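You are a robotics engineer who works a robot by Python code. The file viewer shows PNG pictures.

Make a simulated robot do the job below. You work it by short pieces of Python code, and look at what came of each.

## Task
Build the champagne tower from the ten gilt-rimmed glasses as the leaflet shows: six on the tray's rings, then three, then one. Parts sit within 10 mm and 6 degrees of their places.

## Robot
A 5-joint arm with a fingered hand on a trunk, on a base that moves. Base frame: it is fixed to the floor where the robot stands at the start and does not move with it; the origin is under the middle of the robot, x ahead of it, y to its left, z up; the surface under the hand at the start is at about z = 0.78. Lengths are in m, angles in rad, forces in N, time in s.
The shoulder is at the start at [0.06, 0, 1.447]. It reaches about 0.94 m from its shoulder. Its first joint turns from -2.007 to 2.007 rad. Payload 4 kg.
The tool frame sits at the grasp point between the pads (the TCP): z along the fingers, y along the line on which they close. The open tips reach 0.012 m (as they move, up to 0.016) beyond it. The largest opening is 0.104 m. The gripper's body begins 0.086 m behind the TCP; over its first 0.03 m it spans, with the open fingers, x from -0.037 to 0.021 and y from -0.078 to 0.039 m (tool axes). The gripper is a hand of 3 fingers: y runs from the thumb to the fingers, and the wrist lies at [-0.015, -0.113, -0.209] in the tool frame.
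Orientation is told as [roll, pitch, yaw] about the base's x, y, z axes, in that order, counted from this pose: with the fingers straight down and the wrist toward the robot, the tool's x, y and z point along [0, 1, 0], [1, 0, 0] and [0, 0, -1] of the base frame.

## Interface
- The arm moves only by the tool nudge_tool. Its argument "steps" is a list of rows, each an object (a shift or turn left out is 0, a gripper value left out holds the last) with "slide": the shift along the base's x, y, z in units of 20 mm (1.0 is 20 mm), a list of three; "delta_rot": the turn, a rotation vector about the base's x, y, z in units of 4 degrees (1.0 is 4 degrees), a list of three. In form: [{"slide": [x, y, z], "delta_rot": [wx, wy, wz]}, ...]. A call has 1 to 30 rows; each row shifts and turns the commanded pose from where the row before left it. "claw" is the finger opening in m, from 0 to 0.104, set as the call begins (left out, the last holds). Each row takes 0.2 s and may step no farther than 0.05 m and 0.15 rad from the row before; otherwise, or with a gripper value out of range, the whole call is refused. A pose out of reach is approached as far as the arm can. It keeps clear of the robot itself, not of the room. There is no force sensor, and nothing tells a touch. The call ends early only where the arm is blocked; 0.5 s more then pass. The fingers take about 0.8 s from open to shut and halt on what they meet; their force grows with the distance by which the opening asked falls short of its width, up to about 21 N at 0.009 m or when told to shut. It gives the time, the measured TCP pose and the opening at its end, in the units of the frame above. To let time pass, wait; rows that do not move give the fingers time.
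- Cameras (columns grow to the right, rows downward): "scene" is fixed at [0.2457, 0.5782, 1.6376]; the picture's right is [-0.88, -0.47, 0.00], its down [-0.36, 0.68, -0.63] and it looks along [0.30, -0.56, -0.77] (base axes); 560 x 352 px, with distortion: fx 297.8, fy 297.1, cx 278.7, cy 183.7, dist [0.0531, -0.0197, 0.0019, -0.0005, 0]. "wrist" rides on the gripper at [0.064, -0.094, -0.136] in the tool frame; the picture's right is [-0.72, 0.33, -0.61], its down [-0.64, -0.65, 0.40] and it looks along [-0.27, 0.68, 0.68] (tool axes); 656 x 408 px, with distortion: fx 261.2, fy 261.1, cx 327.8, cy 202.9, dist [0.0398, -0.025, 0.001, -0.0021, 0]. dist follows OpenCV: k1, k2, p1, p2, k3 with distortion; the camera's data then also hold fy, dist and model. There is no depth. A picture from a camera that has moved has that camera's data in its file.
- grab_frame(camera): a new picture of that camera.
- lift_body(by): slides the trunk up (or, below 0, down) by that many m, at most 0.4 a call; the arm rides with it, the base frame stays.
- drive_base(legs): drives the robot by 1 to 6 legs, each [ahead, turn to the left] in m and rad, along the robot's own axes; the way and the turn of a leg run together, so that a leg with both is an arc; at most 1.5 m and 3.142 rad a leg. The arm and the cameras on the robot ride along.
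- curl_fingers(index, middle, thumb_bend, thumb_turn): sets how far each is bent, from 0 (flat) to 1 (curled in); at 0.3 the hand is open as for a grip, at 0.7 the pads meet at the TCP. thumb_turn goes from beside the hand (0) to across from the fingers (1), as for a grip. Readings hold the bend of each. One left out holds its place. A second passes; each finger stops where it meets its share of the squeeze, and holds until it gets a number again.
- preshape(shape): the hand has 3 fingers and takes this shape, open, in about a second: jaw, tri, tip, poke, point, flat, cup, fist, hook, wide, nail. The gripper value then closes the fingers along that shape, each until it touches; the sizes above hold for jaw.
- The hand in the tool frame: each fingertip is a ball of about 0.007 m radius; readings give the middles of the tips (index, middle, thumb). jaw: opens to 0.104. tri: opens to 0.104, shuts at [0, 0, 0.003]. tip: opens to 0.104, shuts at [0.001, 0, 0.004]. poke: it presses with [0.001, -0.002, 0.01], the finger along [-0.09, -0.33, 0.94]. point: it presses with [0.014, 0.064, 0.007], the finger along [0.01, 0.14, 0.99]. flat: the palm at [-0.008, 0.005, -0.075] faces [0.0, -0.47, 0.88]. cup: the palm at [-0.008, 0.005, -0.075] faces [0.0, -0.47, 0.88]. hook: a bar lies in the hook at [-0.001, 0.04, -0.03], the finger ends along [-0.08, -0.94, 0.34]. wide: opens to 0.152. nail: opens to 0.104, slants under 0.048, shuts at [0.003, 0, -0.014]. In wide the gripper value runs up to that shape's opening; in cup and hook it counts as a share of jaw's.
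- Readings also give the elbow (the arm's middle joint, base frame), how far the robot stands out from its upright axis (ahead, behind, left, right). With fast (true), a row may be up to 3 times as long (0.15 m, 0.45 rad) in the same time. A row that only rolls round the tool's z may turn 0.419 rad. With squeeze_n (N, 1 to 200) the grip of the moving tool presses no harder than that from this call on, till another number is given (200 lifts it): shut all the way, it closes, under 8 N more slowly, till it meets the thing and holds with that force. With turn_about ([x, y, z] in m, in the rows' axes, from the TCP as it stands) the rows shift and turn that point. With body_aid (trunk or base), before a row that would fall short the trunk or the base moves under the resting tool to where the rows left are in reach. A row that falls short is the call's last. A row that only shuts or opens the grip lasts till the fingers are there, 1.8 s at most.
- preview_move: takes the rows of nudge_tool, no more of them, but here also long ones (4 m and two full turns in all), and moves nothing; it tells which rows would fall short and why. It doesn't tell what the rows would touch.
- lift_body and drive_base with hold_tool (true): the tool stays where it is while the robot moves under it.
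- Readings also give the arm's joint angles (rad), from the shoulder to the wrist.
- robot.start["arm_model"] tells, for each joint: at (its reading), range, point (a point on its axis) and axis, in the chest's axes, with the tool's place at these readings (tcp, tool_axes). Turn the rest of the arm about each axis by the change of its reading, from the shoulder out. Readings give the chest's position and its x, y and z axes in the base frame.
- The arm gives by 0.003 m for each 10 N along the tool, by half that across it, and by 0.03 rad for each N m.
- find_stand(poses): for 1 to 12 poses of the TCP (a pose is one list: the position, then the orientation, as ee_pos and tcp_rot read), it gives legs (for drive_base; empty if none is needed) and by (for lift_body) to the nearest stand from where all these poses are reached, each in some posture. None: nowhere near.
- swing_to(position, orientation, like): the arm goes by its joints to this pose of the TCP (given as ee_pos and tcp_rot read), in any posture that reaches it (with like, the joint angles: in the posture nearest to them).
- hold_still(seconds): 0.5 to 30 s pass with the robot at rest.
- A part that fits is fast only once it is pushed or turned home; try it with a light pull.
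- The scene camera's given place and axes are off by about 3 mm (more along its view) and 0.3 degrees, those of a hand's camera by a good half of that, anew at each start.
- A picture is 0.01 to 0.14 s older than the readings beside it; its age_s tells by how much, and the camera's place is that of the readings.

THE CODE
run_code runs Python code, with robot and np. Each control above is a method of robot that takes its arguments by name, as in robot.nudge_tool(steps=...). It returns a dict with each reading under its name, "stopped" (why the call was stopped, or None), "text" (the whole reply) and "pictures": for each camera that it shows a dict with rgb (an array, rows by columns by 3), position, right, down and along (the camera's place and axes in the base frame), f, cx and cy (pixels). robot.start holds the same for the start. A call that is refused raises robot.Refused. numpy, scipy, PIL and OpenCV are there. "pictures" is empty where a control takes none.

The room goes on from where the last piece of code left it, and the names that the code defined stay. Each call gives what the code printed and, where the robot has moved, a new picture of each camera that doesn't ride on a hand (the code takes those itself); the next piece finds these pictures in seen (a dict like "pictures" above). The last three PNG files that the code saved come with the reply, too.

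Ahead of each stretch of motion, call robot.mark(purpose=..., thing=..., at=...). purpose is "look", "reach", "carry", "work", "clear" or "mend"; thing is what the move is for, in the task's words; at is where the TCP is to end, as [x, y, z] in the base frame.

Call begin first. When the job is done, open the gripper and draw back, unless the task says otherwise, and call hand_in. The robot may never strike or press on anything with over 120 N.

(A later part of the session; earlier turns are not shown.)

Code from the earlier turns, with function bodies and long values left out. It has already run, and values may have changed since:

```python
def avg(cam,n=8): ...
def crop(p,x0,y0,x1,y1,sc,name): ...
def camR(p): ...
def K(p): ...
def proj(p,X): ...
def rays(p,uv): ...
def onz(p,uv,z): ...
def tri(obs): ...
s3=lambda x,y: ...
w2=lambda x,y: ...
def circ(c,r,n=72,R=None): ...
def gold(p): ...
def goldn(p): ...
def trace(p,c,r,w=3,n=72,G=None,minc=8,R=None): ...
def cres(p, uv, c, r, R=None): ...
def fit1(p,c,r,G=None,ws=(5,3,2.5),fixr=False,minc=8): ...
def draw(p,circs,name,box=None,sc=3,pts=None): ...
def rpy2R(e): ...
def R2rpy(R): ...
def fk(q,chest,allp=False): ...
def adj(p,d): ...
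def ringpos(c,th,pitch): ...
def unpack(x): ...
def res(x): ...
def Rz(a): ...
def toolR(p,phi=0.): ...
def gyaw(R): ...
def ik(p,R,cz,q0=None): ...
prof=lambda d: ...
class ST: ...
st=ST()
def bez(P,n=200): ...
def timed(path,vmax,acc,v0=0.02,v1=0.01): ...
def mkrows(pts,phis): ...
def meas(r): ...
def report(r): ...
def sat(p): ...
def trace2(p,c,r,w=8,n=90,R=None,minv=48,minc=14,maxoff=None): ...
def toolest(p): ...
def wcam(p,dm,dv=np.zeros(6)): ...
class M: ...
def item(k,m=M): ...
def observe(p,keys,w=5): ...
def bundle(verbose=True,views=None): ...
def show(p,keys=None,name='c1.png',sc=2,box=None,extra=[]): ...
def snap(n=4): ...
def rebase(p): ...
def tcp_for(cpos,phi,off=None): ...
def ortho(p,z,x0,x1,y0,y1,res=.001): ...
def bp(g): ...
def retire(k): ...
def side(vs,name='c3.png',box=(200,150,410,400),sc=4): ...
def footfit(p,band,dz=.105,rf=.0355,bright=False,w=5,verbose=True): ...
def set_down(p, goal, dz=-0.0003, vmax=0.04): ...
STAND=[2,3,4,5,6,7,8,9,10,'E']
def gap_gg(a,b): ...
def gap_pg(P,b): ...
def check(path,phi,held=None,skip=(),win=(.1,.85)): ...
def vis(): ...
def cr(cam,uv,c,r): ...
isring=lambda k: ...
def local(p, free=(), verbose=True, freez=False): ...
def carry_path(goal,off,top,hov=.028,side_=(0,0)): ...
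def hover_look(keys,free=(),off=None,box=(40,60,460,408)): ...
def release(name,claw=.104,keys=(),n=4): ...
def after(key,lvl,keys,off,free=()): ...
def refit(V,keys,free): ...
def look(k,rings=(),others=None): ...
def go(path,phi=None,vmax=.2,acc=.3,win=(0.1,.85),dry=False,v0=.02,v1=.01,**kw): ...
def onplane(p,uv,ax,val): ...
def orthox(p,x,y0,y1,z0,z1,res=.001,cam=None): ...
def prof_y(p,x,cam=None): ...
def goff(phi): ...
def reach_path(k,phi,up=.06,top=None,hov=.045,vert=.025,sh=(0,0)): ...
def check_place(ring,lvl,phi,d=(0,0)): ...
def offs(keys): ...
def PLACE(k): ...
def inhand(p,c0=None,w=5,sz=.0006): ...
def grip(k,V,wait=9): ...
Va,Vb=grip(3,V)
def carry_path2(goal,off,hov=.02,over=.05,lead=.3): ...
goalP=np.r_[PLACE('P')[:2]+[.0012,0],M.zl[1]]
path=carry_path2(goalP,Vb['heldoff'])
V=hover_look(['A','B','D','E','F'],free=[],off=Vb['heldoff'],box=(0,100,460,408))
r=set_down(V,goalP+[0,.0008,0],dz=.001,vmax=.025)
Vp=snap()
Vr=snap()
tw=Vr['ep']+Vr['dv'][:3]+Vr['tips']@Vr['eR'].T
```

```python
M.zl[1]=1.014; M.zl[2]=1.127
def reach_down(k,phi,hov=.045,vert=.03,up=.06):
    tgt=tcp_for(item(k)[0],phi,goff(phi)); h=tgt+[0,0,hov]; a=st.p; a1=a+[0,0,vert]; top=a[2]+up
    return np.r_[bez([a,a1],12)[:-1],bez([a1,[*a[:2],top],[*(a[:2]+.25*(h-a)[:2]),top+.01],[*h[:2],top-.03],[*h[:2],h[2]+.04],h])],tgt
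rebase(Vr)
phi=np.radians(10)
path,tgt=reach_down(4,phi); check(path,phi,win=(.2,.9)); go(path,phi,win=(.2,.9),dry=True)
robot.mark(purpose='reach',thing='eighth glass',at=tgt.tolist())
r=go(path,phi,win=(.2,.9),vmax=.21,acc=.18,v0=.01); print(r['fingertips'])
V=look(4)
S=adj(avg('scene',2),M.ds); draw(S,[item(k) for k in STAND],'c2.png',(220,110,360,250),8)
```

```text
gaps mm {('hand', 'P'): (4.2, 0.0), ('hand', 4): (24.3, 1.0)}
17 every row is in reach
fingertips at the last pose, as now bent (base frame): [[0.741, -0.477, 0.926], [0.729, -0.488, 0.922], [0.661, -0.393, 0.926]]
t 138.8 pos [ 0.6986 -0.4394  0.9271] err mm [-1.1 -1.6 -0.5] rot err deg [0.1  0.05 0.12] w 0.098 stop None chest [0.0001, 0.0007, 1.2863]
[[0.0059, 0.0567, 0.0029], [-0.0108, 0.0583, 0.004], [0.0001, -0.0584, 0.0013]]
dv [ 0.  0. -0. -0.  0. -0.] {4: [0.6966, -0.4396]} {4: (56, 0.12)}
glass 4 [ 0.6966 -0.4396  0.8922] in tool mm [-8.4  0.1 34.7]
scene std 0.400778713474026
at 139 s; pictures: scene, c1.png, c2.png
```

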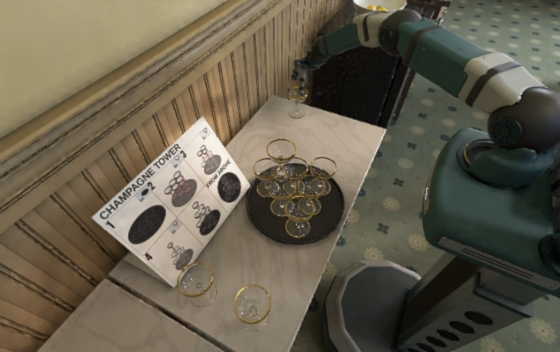

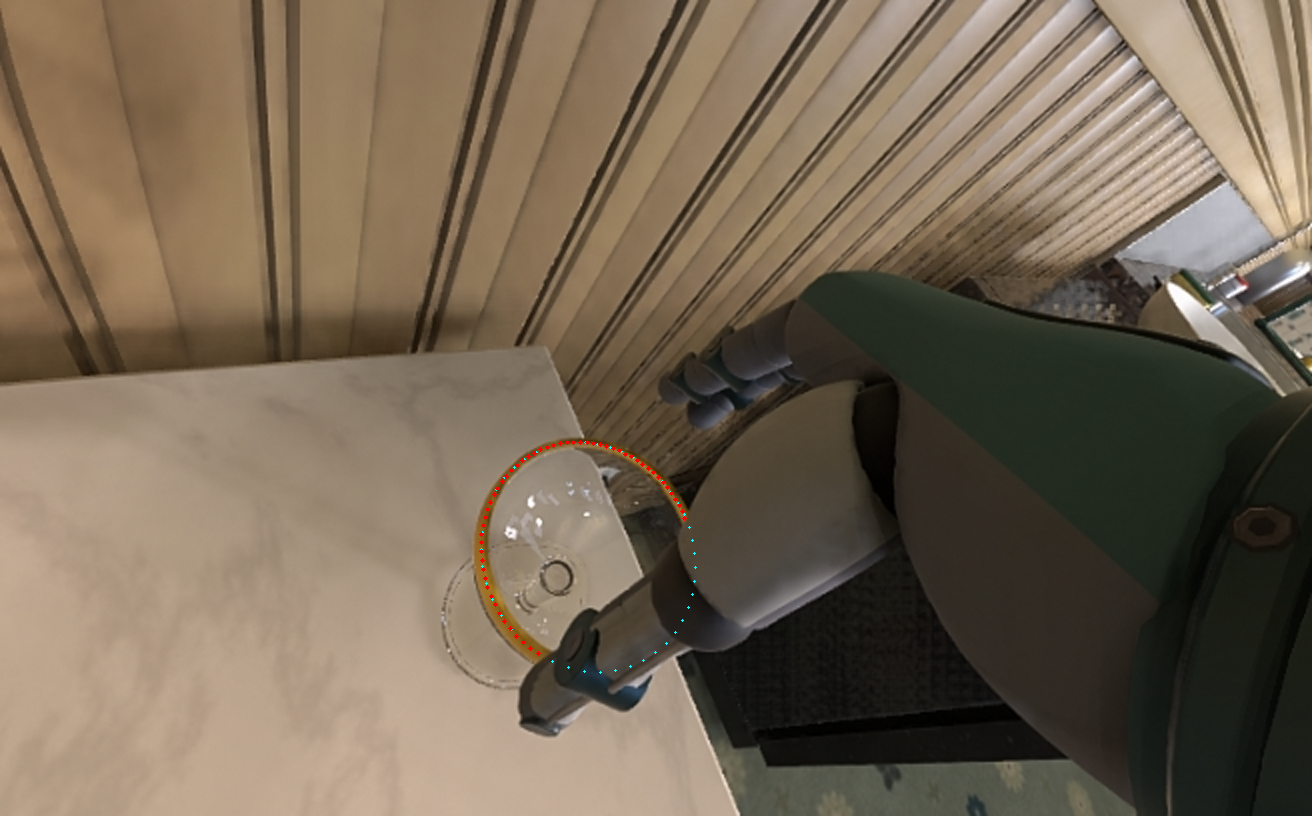

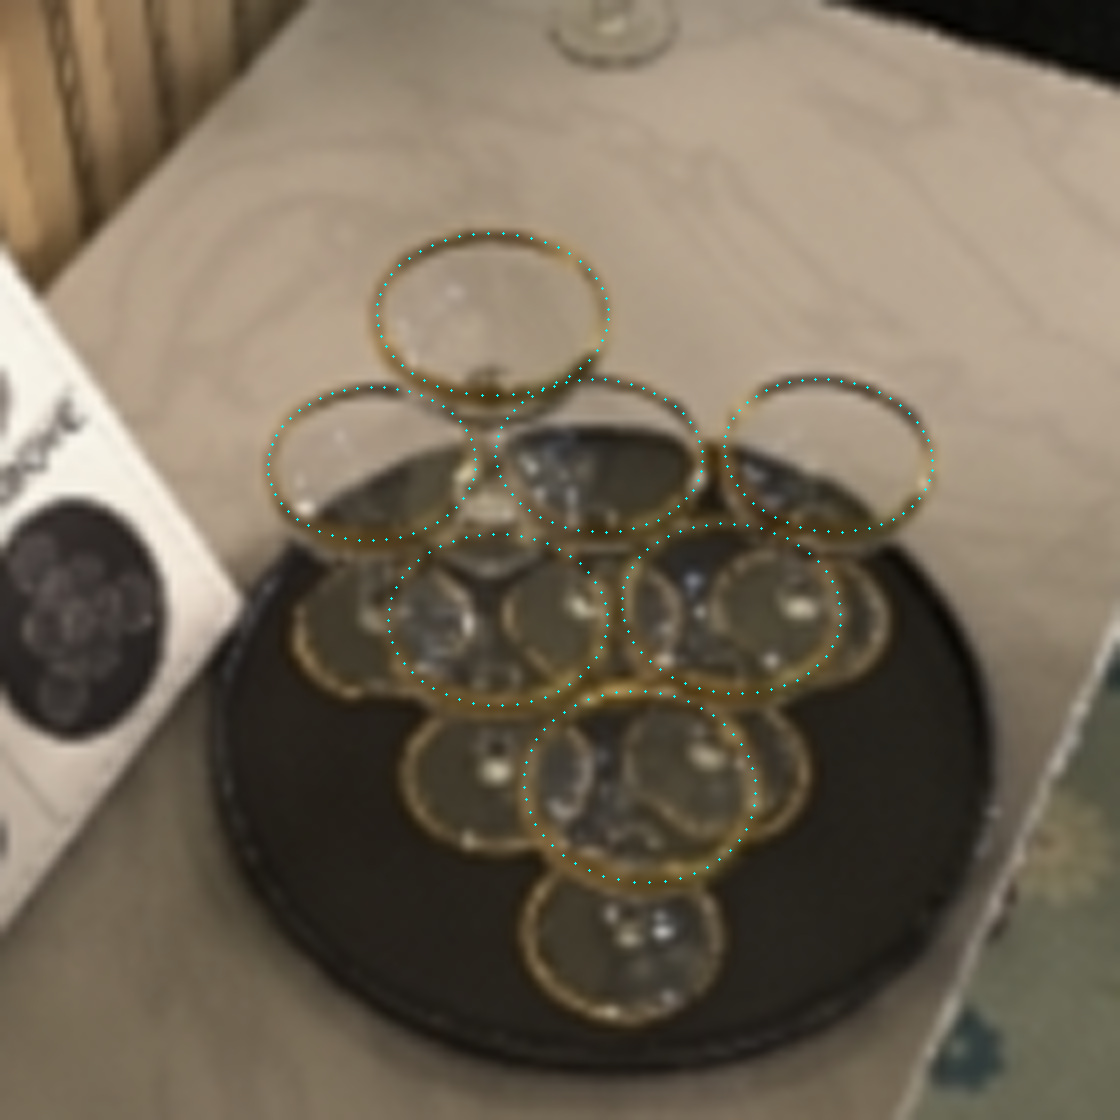

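```python
Va,Vb=grip(4,V)
```

```text
gaps mm {('hand', 4): (4.7, 1.0)}
t 140.2 pos [ 0.6994 -0.4401  0.8826] err mm [ 0.5 -0.5 -0. ] rot err deg [0.07 0.1  0.27] w 0.098 stop None chest [0.0001, 0.0007, 1.2863]
band world [ 0.6966 -0.4386  0.892 ] tool mm [ 0.3 -2.1 -9.4] n 49 med 0.19
foot [ 0.6964 -0.4377  0.787 ] foot-band mm [-0.2  0.9] n 30 med 0.1
t 142.5 pos [ 0.6993 -0.44    0.8821] err mm [ 0.4 -0.4 -0.5] rot err deg [0.1  0.05 0.27] w 0.0783 stop None chest [0.0002, 0.0006, 1.2863]
[[0.0056, 0.0485, 0.004], [-0.0109, 0.0473, 0.0039], [-0.0001, -0.0453, 0.003]] [0.39, 0.4, 0.41, 0.99]
band world [ 0.6979 -0.4408  0.8923] tool mm [-0.1  0.5 -9.7] n 50 med 0.23
foot [ 0.6975 -0.4397  0.7873] foot-band mm [-0.4  1.1] n 36 med 0.15
at 143 s; pictures: scene, c3.png
```

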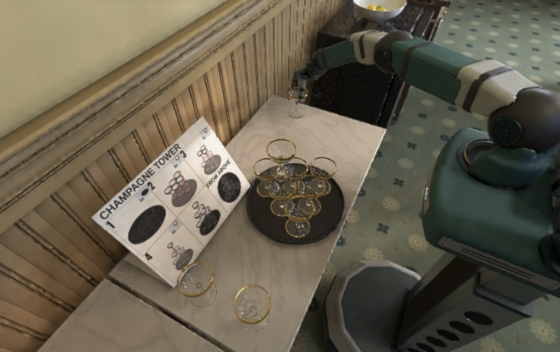

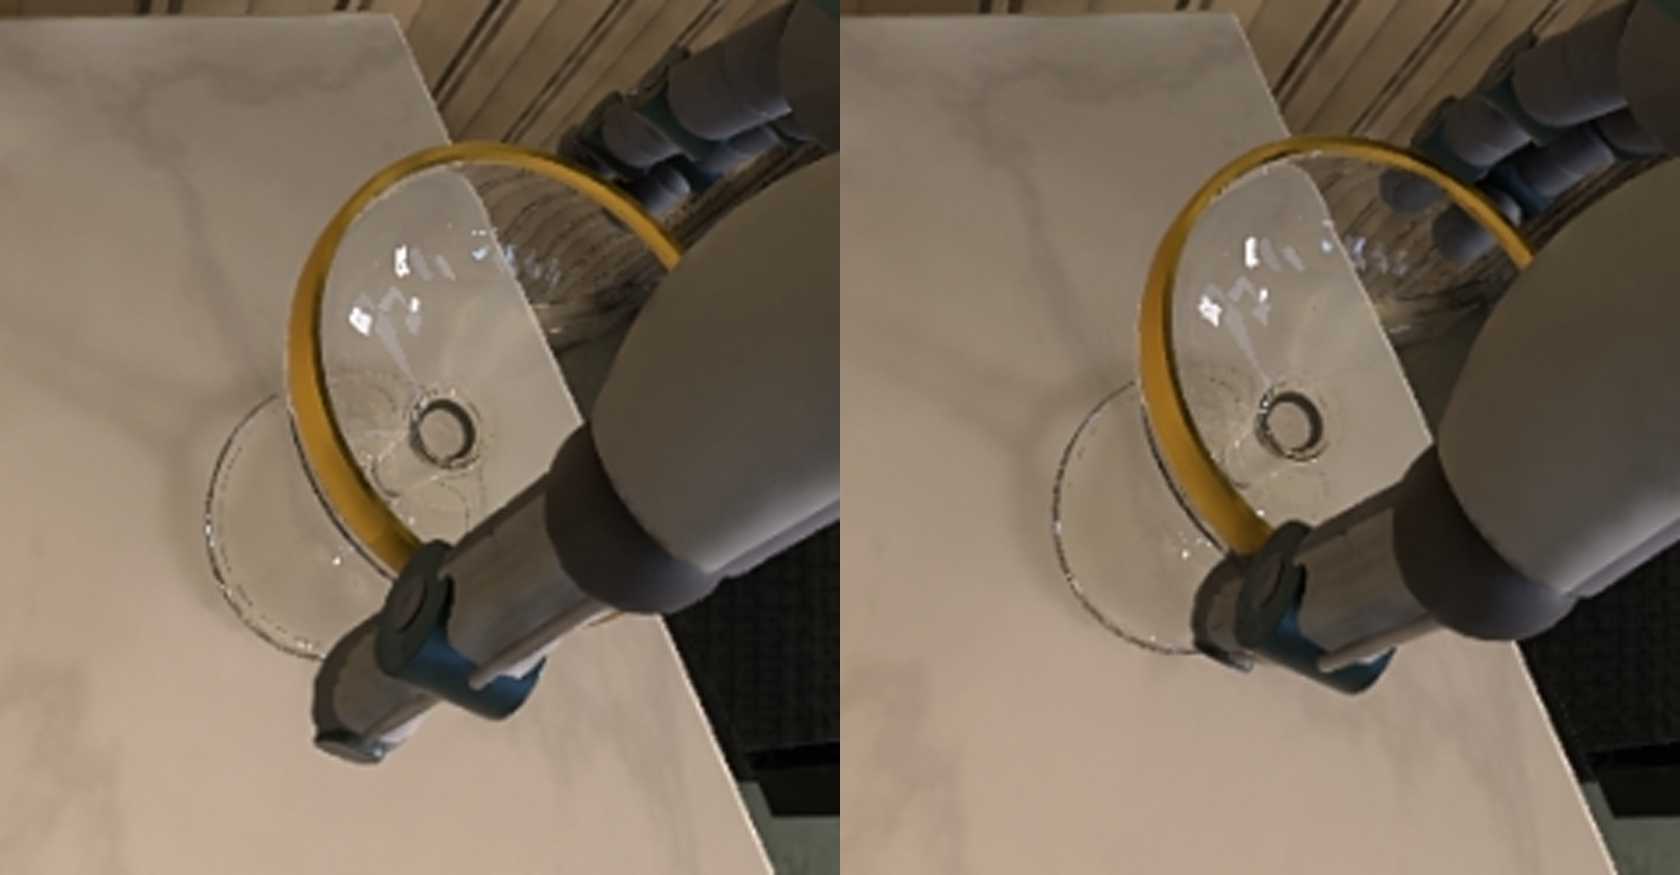

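```python
def carry_path2(goal,off,hov=.02,over=.05,lead=.3,side_=(0,0),end=(0,0)):
    h=tcp_for(goal,st.phi,off)+[*end,hov]; a=st.p; a1=a+[0,0,.012]; top=h[2]+over; s=np.array(side_)
    return np.r_[bez([a,a1],10)[:-1],bez([a1,[*a[:2],a1[2]+.6*(top-a1[2])],[*(a[:2]+lead*(h-a)[:2]),top+.01],[*(h[:2]+s),top],[*(h[:2]+.4*s),h[2]+over*.5],h])]
rebase(Va)
goalQ=np.r_[PLACE('Q')[:2]+[0,-.0003],M.zl[1]]; print(goalQ)
path=carry_path2(goalQ,Vb['heldoff'],hov=.022,over=.04,side_=(-.015,-.04),end=(-.002,-.0012)); check(path,st.phi,held=Vb['heldoff'])
pts,_=timed(path,.15,.12,.005); print(max(ik(p,toolR(p,st.phi),1.2863)[0][2] for p in pts))
pv=robot.preview_move(steps=mkrows(pts,[st.phi]*len(pts))[0])['text']; print(len(pts),pv)
assert 'every row is in reach' in pv
robot.mark(purpose='carry',thing='eighth glass to the second tier',at=tcp_for(goalQ,st.phi,Vb['heldoff']).tolist())
r=go(path,vmax=.15,acc=.12,v0=.005); print(r['fingertips'])
V=hover_look(['A','B','D','E','F','C','P'],free=[],off=Vb['heldoff'],box=(0,40,460,408))
print(V['held']-goalQ)
```

```text
[ 0.4594 -0.0394  1.014 ]
gaps mm {('glass', 'B'): (22.2, 1.0), ('glass', 'C'): (22.2, 1.0), ('hand', 'P'): (19.2, 1.0), ('glass', 'P'): (12.2, 1.0), ('glass', 'E'): (22.2, 1.0), ('glass', 'D'): (39.9, 1.0)}
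2.5315084580342346
25 every row is in reach
fingertips at the last pose, as now bent (base frame): [[0.505, -0.051, 1.023], [0.498, -0.066, 1.02], [0.416, -0.021, 1.024]]
t 148.1 pos [ 0.4588 -0.0378  1.0254] err mm [ 1.1  1.  -1.1] rot err deg [ 0.17  0.05 -0.06] w 0.078 stop None chest [0.0001, 0.0009, 1.2863]
[[0.0059, 0.0467, 0.004], [-0.0109, 0.0473, 0.0039], [-0.0001, -0.0453, 0.003]]
dv [-0.2 -1.   1.  -1.6  0.1 -1.8] {} {'A': (12, 0.16), 'B': (13, 0.19), 'D': (69, 0.26), 'E': (79, 0.22), 'F': (65, 0.83), 'C': (45, 0.47), 'P': (89, 0.46)}
band world [ 0.4576 -0.0403  1.0369] tool mm [  0.1   0.3 -10.1] n 50 med 0.42
foot [ 0.4569 -0.0426  0.9319] foot-band mm [-0.8 -2.3] n 28 med 0.27
[-0.0018 -0.0009  0.0229]
at 148 s; pictures: scene, c1.png
```

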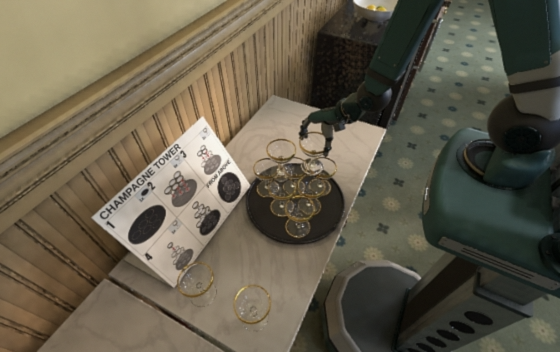

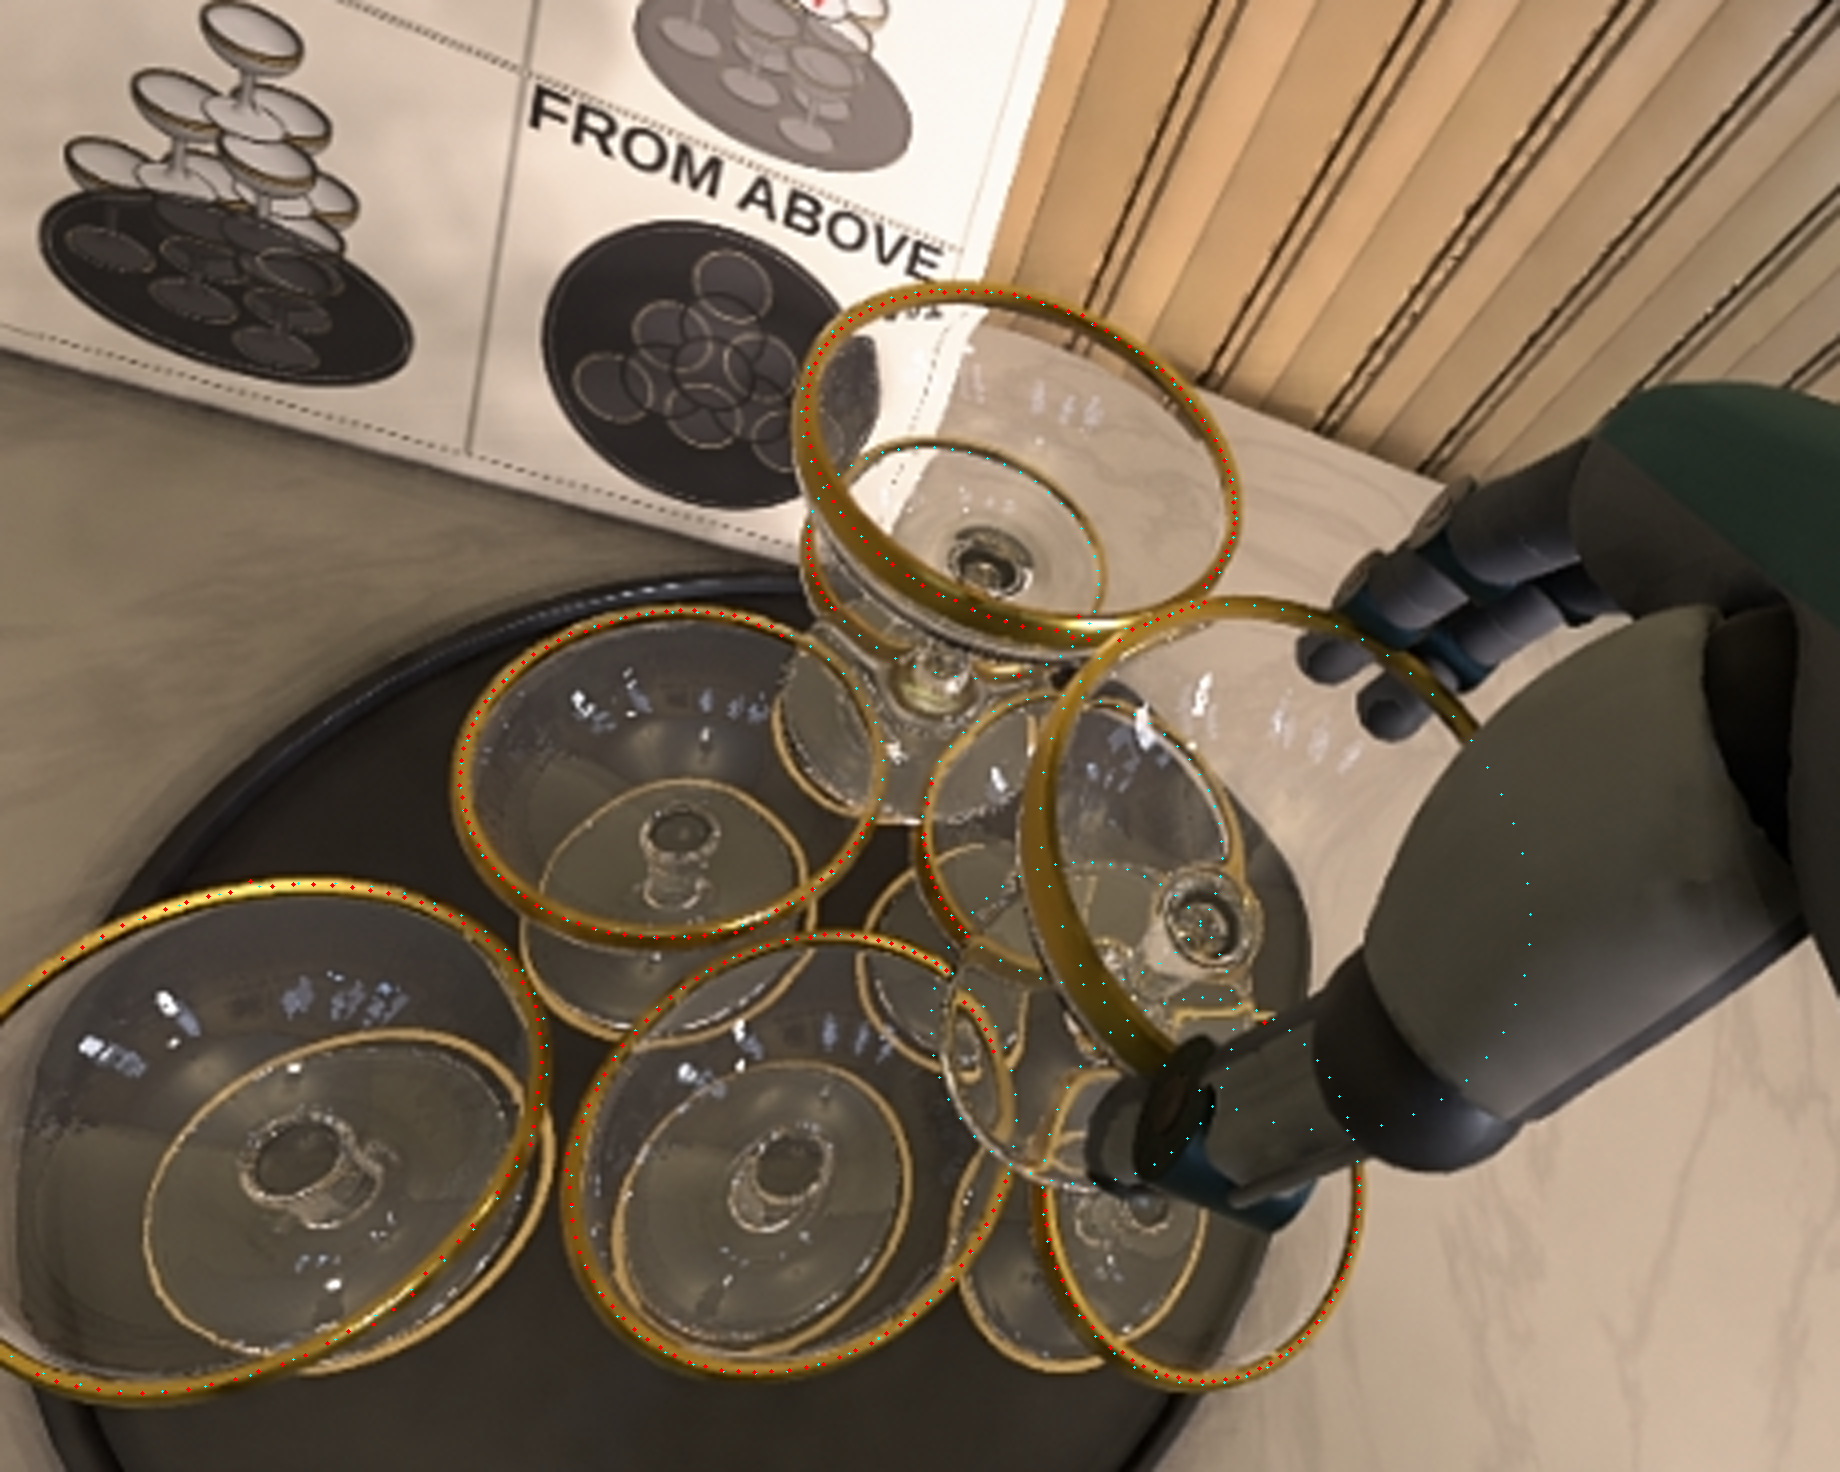

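```python
r=set_down(V,goalQ+[0,.0016,0],dz=.0005,vmax=.025); print(r['fingertips'])
Vp=snap(); refit(Vp,['D','E','F','C','P'],[]); inhand(Vp,V['heldoff']); footfit(Vp,Vp['held'])
assert abs(Vp['held'][2]-M.zl[1])<.0025 and np.linalg.norm(Vp['held'][:2]-goalQ[:2])<.004
release('eighth glass',claw=.102,n=1)
M.G['Q']=[*Vp['held'][:2],1]; STAND.append('Q')
Vr=snap(); refit(Vr,['D','E','F','C','P','Q'],['Q']); offs('ABCDEFPQ')
tw=Vr['ep']+Vr['dv'][:3]+Vr['tips']@Vr['eR'].T
for k in 'QP': print(k,np.round(np.linalg.norm(tw[:,:2]-M.G[k][:2],axis=1)*1e3,1))
side([Vp,Vr],box=(150,80,410,408),sc=3.2)
```

```text
shift mm [  1.8   2.5 -22.4]
t 149.8 pos [ 0.4604 -0.035   1.005 ] err mm [0.6 1.2 0.4] rot err deg [ 0.12  0.08 -0.09] w 0.078 stop None chest [0.0002, 0.0009, 1.2863]
[[0.0059, 0.0467, 0.004], [-0.0109, 0.0473, 0.0039], [-0.0001, -0.0453, 0.003]]
dv [-0.3 -0.5  0.2 -0.8 -0.5 -1.4] {} {'D': (73, 0.25), 'E': (76, 0.22), 'F': (64, 0.72), 'C': (44, 0.24), 'P': (86, 0.44)}
band world [ 0.4587 -0.0374  1.0157] tool mm [ -0.1  -0.  -10.5] n 50 med 0.24
foot [ 0.4582 -0.0396  0.9107] foot-band mm [-0.5 -2.2] n 28 med 0.15
t 154.9 pos [ 0.4608 -0.0372  1.0047] err mm [ 1.  -1.   0.1] rot err deg [ 0.01  0.12 -0.09] w 0.0974 stop None chest [0.0, 0.0009, 1.2863]
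[[0.0065, 0.0582, 0.0029], [-0.0112, 0.0588, 0.0038], [0.0002, -0.0584, 0.0019]] [0.31, 0.31, 0.34, 0.97]
dv [-0.3 -0.   0.3 -0.7 -0.3 -1.5] {'Q': [0.459, -0.0396]} {'D': (74, 0.27), 'E': (74, 0.2), 'F': (63, 0.66), 'C': (36, 0.18), 'P': (89, 0.47), 'Q': (50, 0.19)}
{'A': [3.1, -1.2], 'B': [2.3, -1.9], 'C': [-1.5, 0.8], 'D': [0.0, 1.6], 'E': [1.8, 1.0], 'F': [-2.0, 1.2], 'P': [0.7, -0.0], 'Q': [-0.5, -0.5]}
Q [58.8 58.9 58.8]
P [ 64.8  82.1 137. ]
at 155 s; pictures: scene, c3.png
```

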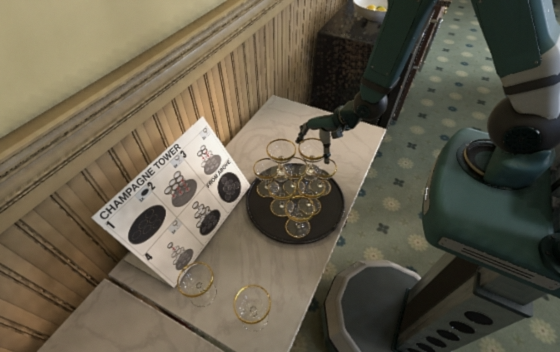

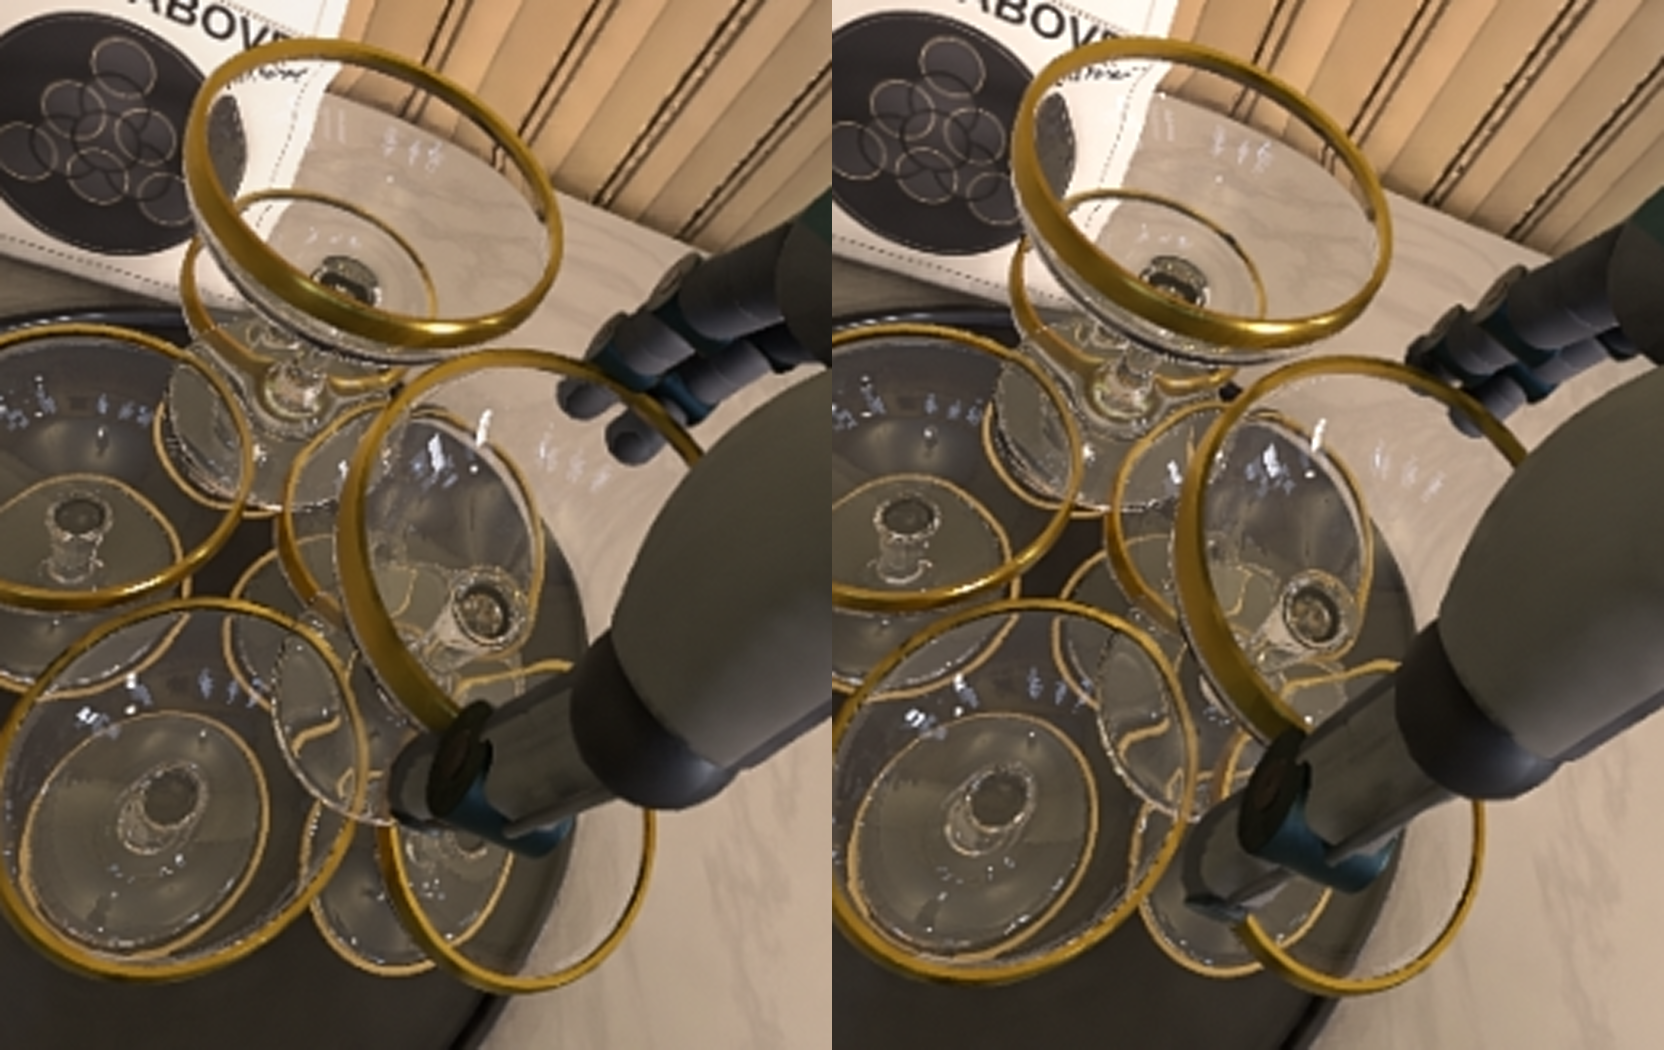

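```python
rebase(Vr)
phi=np.radians(-13)
path,tgt=reach_down(9,phi,up=.065); check(path,phi,win=(.2,.95)); go(path,phi,win=(.2,.95),dry=True,vmax=.21,acc=.18,v0=.01)
```

```text
gaps mm {('hand', 'P'): (13.3, 0.01), ('hand', 'Q'): (6.6, 0.0), ('hand', 9): (24.9, 1.0)}
20 every row is in reach
fingertips at the last pose, as now bent (base frame): [[0.602, 0.471, 0.922], [0.616, 0.461, 0.924], [0.541, 0.371, 0.924]]
at 155 s; pictures: scene
```

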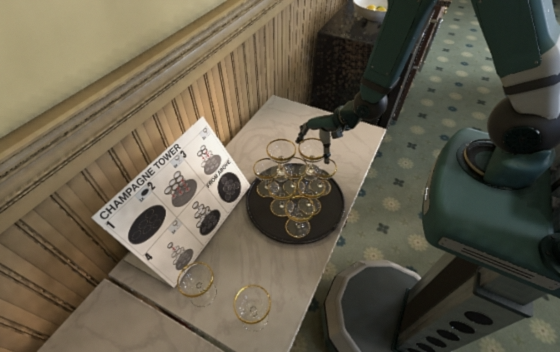

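```python
robot.mark(purpose='reach',thing='ninth glass',at=tgt.tolist())
r=go(path,phi,win=(.2,.95),vmax=.21,acc=.18,v0=.01); print(r['fingertips'])
V=look(9)
S=adj(avg('scene',2),M.ds); draw(S,[item(k) for k in STAND],'c2.png',(220,110,360,250),8)
```

```text
t 159.3 pos [0.5738 0.4203 0.9257] err mm [ 0.1  0.9 -1.5] rot err deg [-0.15  0.09  0.03] w 0.0974 stop None chest [0.0, 0.001, 1.2863]
[[0.0065, 0.0582, 0.0029], [-0.0112, 0.0588, 0.0038], [0.0002, -0.0584, 0.0019]]
dv [-0.  -0.   0.1 -0.1  0.2 -0. ] {9: [0.5738, 0.4182]} {9: (70, 0.23)}
glass 9 [0.5738 0.4182 0.8922] in tool mm [ 6.3 -1.6 33.2]
scene std 0.4007634943181818
at 159 s; pictures: scene, c1.png, c2.png
```

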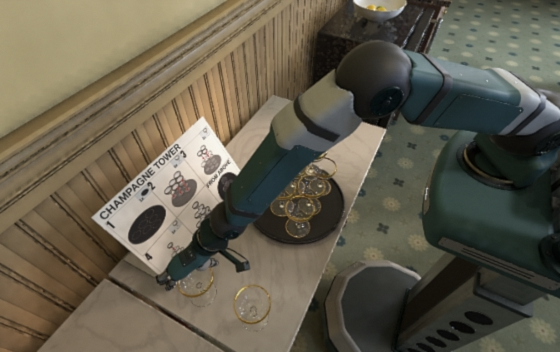

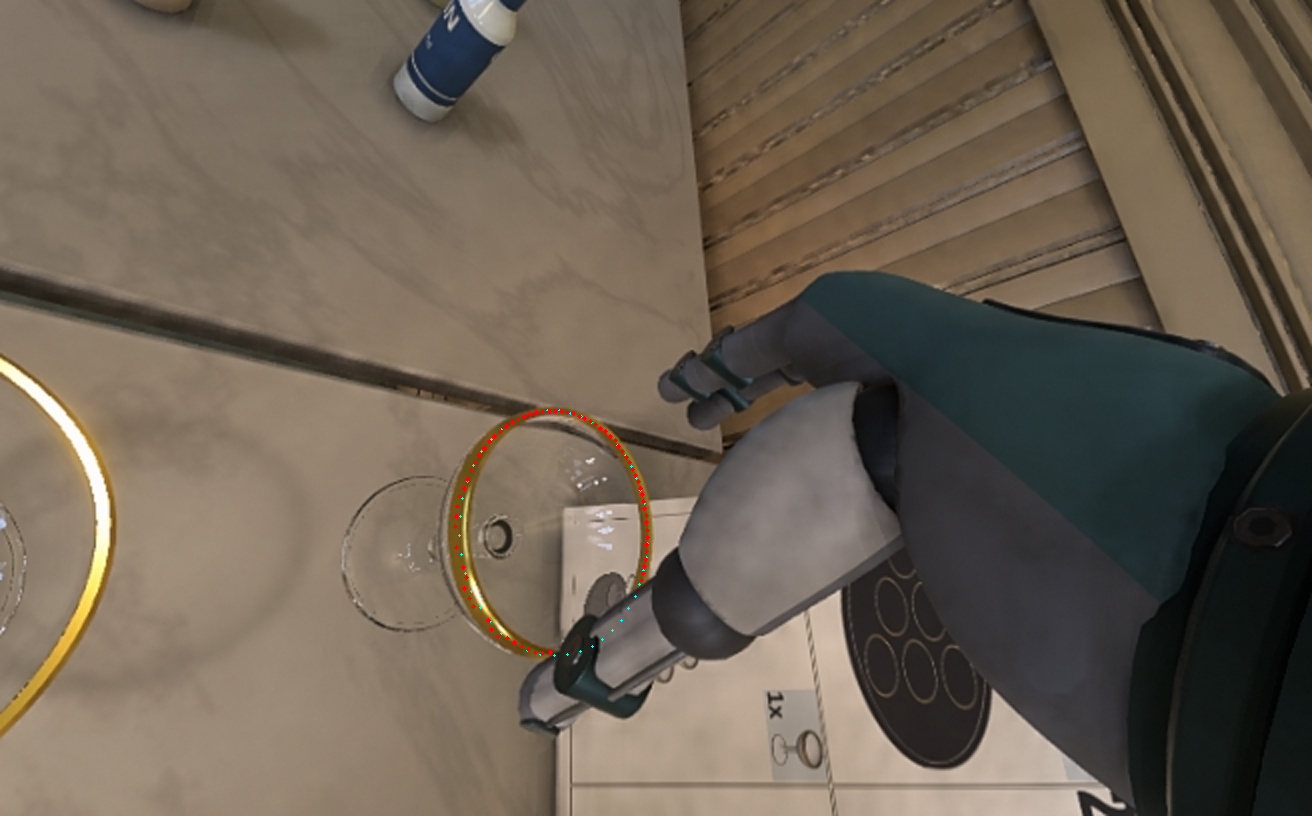

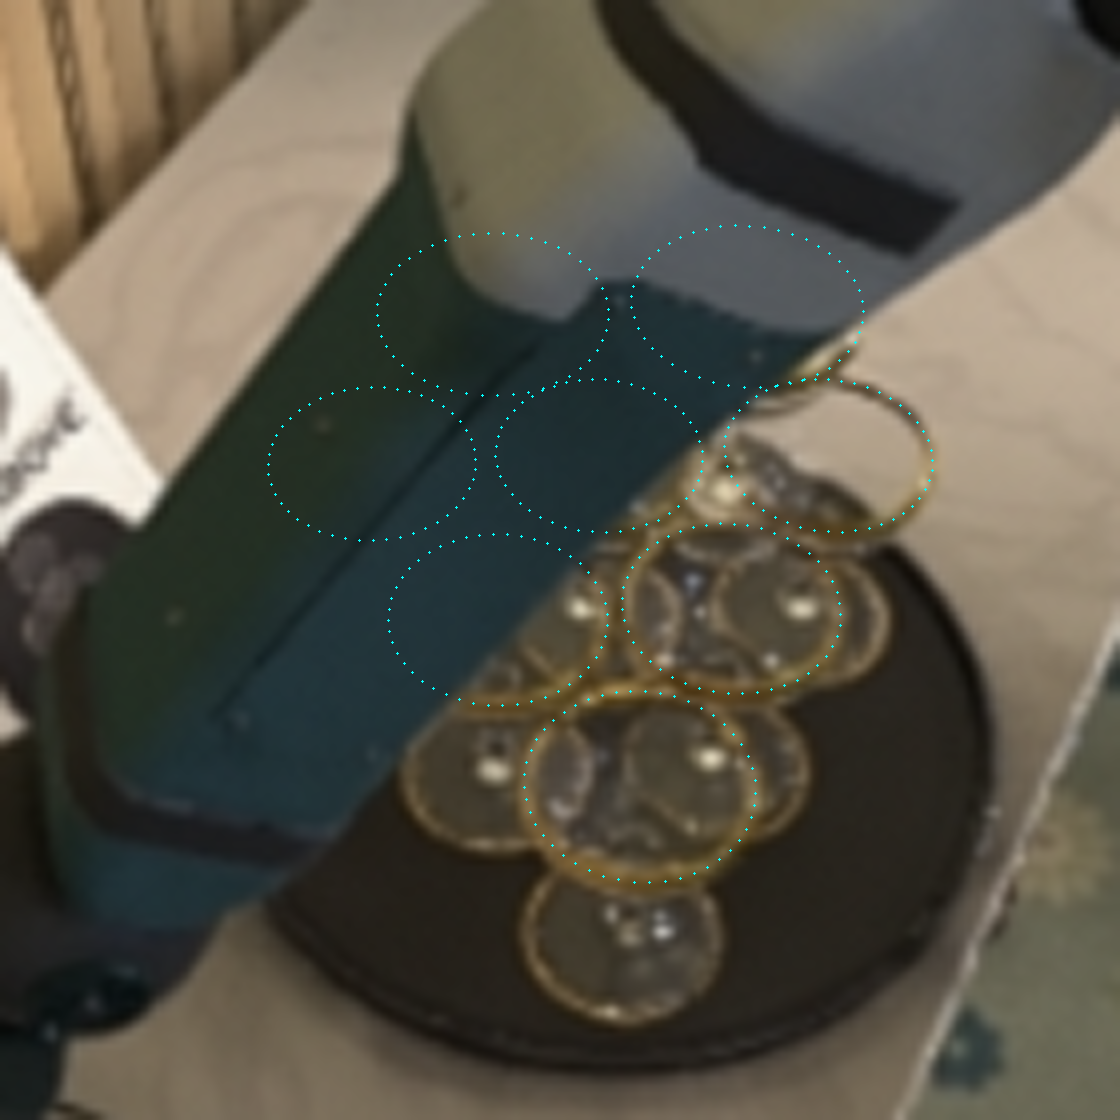

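```python
Va,Vb=grip(9,V)
```

```text
gaps mm {('hand', 9): (4.7, 0.99)}
t 160.6 pos [0.5748 0.4188 0.8811] err mm [ 0.6 -0.9 -1.1] rot err deg [-0.15  0.09  0.03] w 0.0974 stop None chest [0.0001, 0.0011, 1.2863]
band world [0.573  0.4177 0.8922] tool mm [ -2.2  -2.5 -10.2] n 48 med 0.53
foot [0.5724 0.4179 0.7872] foot-band mm [-0.6  0.1] n 54 med 0.2
t 163.2 pos [0.5757 0.419  0.8817] err mm [ 1.5 -0.7 -0.5] rot err deg [-0.24  0.16  0.03] w 0.0782 stop None chest [0.0001, 0.0011, 1.2863]
[[0.0059, 0.0459, 0.0033], [-0.0109, 0.0457, 0.0041], [-0.0005, -0.0469, 0.0024]] [0.4, 0.4, 0.4, 0.99]
band world [0.5735 0.4184 0.8939] tool mm [ -2.6  -1.7 -11.8] n 48 med 0.61
foot [0.5728 0.4198 0.7889] foot-band mm [-0.7  1.4] n 55 med 0.23
at 163 s; pictures: scene, c3.png
```

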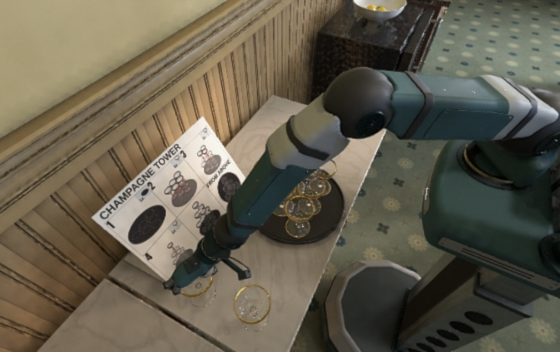

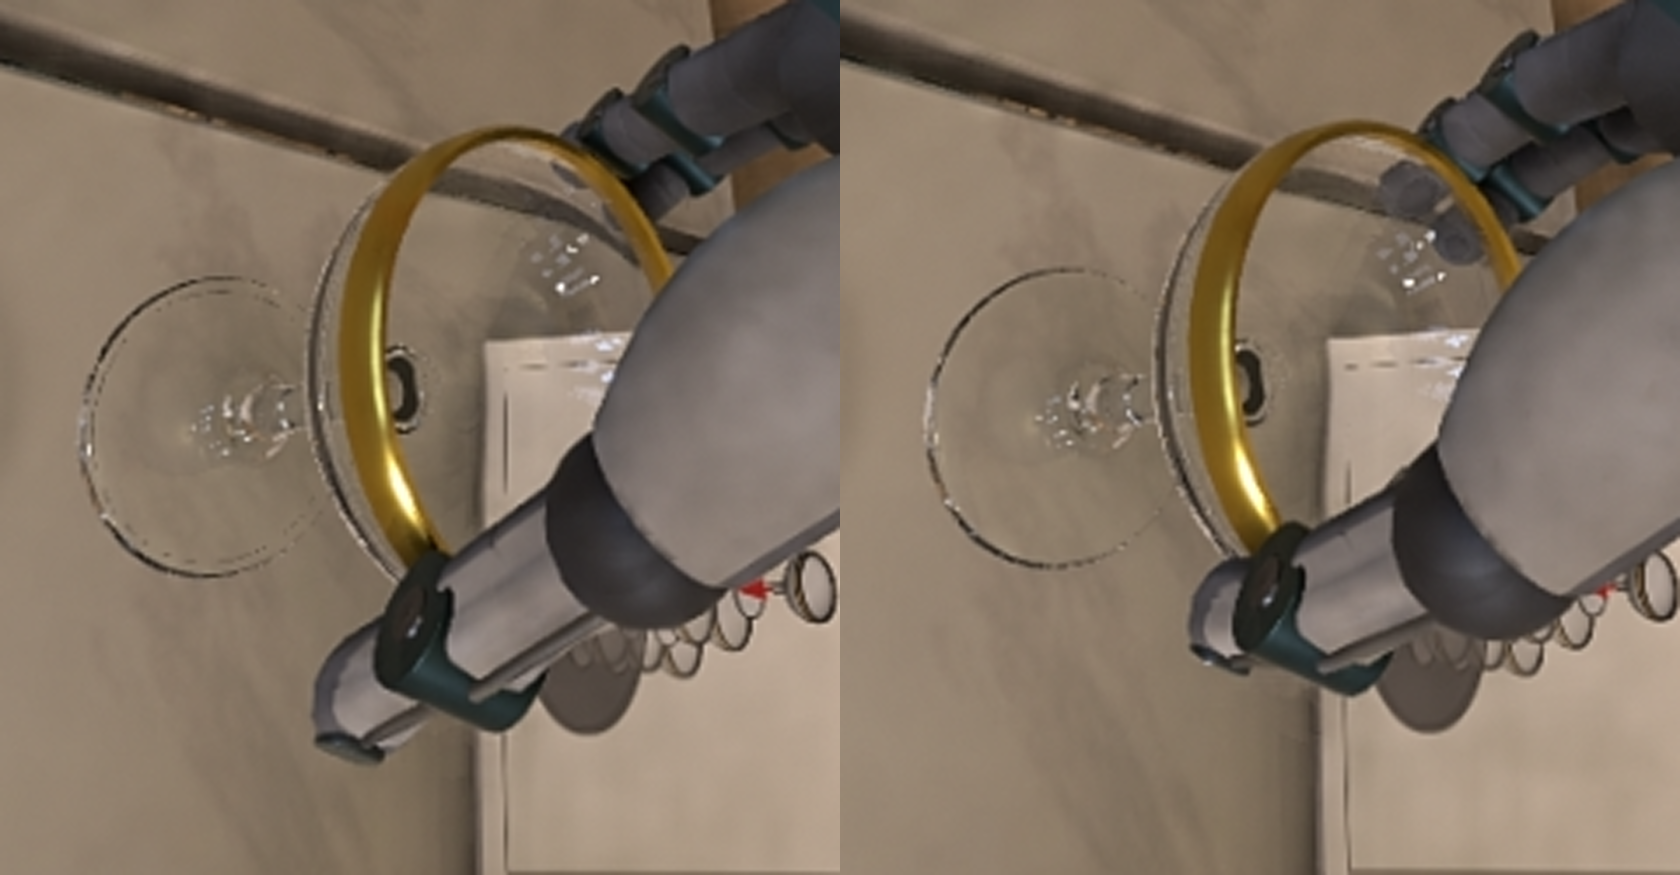

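```python
rebase(Va)
goalR=np.r_[PLACE('R')[:2]+[-.0003,.0006],M.zl[1]]; print(goalR)
path=carry_path2(goalR,Vb['heldoff'],hov=.022,over=.04,side_=(-.012,.04),end=(-.001,.0015)); check(path,st.phi,held=Vb['heldoff'])
pts,_=timed(path,.15,.12,.005); print(max(ik(p,toolR(p,st.phi),1.2863)[0][2] for p in pts))
pv=robot.preview_move(steps=mkrows(pts,[st.phi]*len(pts))[0])['text']; print(len(pts),pv)
assert 'every row is in reach' in pv
robot.mark(purpose='carry',thing='ninth glass to the second tier',at=tcp_for(goalR,st.phi,Vb['heldoff']).tolist())
r=go(path,vmax=.15,acc=.12,v0=.005); print(r['fingertips'])
V=hover_look(['A','B','D','E','F','C','P','Q'],free=[],off=Vb['heldoff'],box=(100,100,560,408))
print(V['held']-goalR)
```

```text
[0.4583 0.0552 1.014 ]
gaps mm {('glass', 'F'): (22.2, 1.0), ('glass', 'D'): (22.2, 1.0), ('hand', 'P'): (17.0, 1.0), ('glass', 'P'): (12.0, 1.0), ('glass', 'E'): (22.2, 1.0), ('hand', 'Q'): (38.2, 1.0), ('glass', 'Q'): (11.8, 1.0)}
2.5056786717094077
22 every row is in reach
fingertips at the last pose, as now bent (base frame): [[0.498, 0.08, 1.019], [0.505, 0.065, 1.023], [0.416, 0.037, 1.021]]
t 167.9 pos [0.4585 0.0573 1.0238] err mm [-0.3 -0.  -0.1] rot err deg [ 0.07  0.1  -0.24] w 0.0782 stop None chest [0.0002, 0.0009, 1.2863]
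[[0.0059, 0.0459, 0.0033], [-0.0109, 0.0473, 0.0041], [0.0013, -0.0474, 0.0026]]
dv [-0.1 -0.4  0.6 -0.4  0.5  0.5] {} {'D': (20, 0.33), 'E': (57, 0.32), 'F': (72, 0.21), 'C': (12, 0.35), 'Q': (34, 0.27)}
band world [0.4573 0.056  1.0373] tool mm [ -3.4  -1.1 -12. ] n 44 med 0.39
foot [0.4581 0.0555 0.9323] foot-band mm [ 0.8 -0.5] n 19 med 0.46
[-0.0009  0.0008  0.0233]
at 168 s; pictures: scene, c1.png
```

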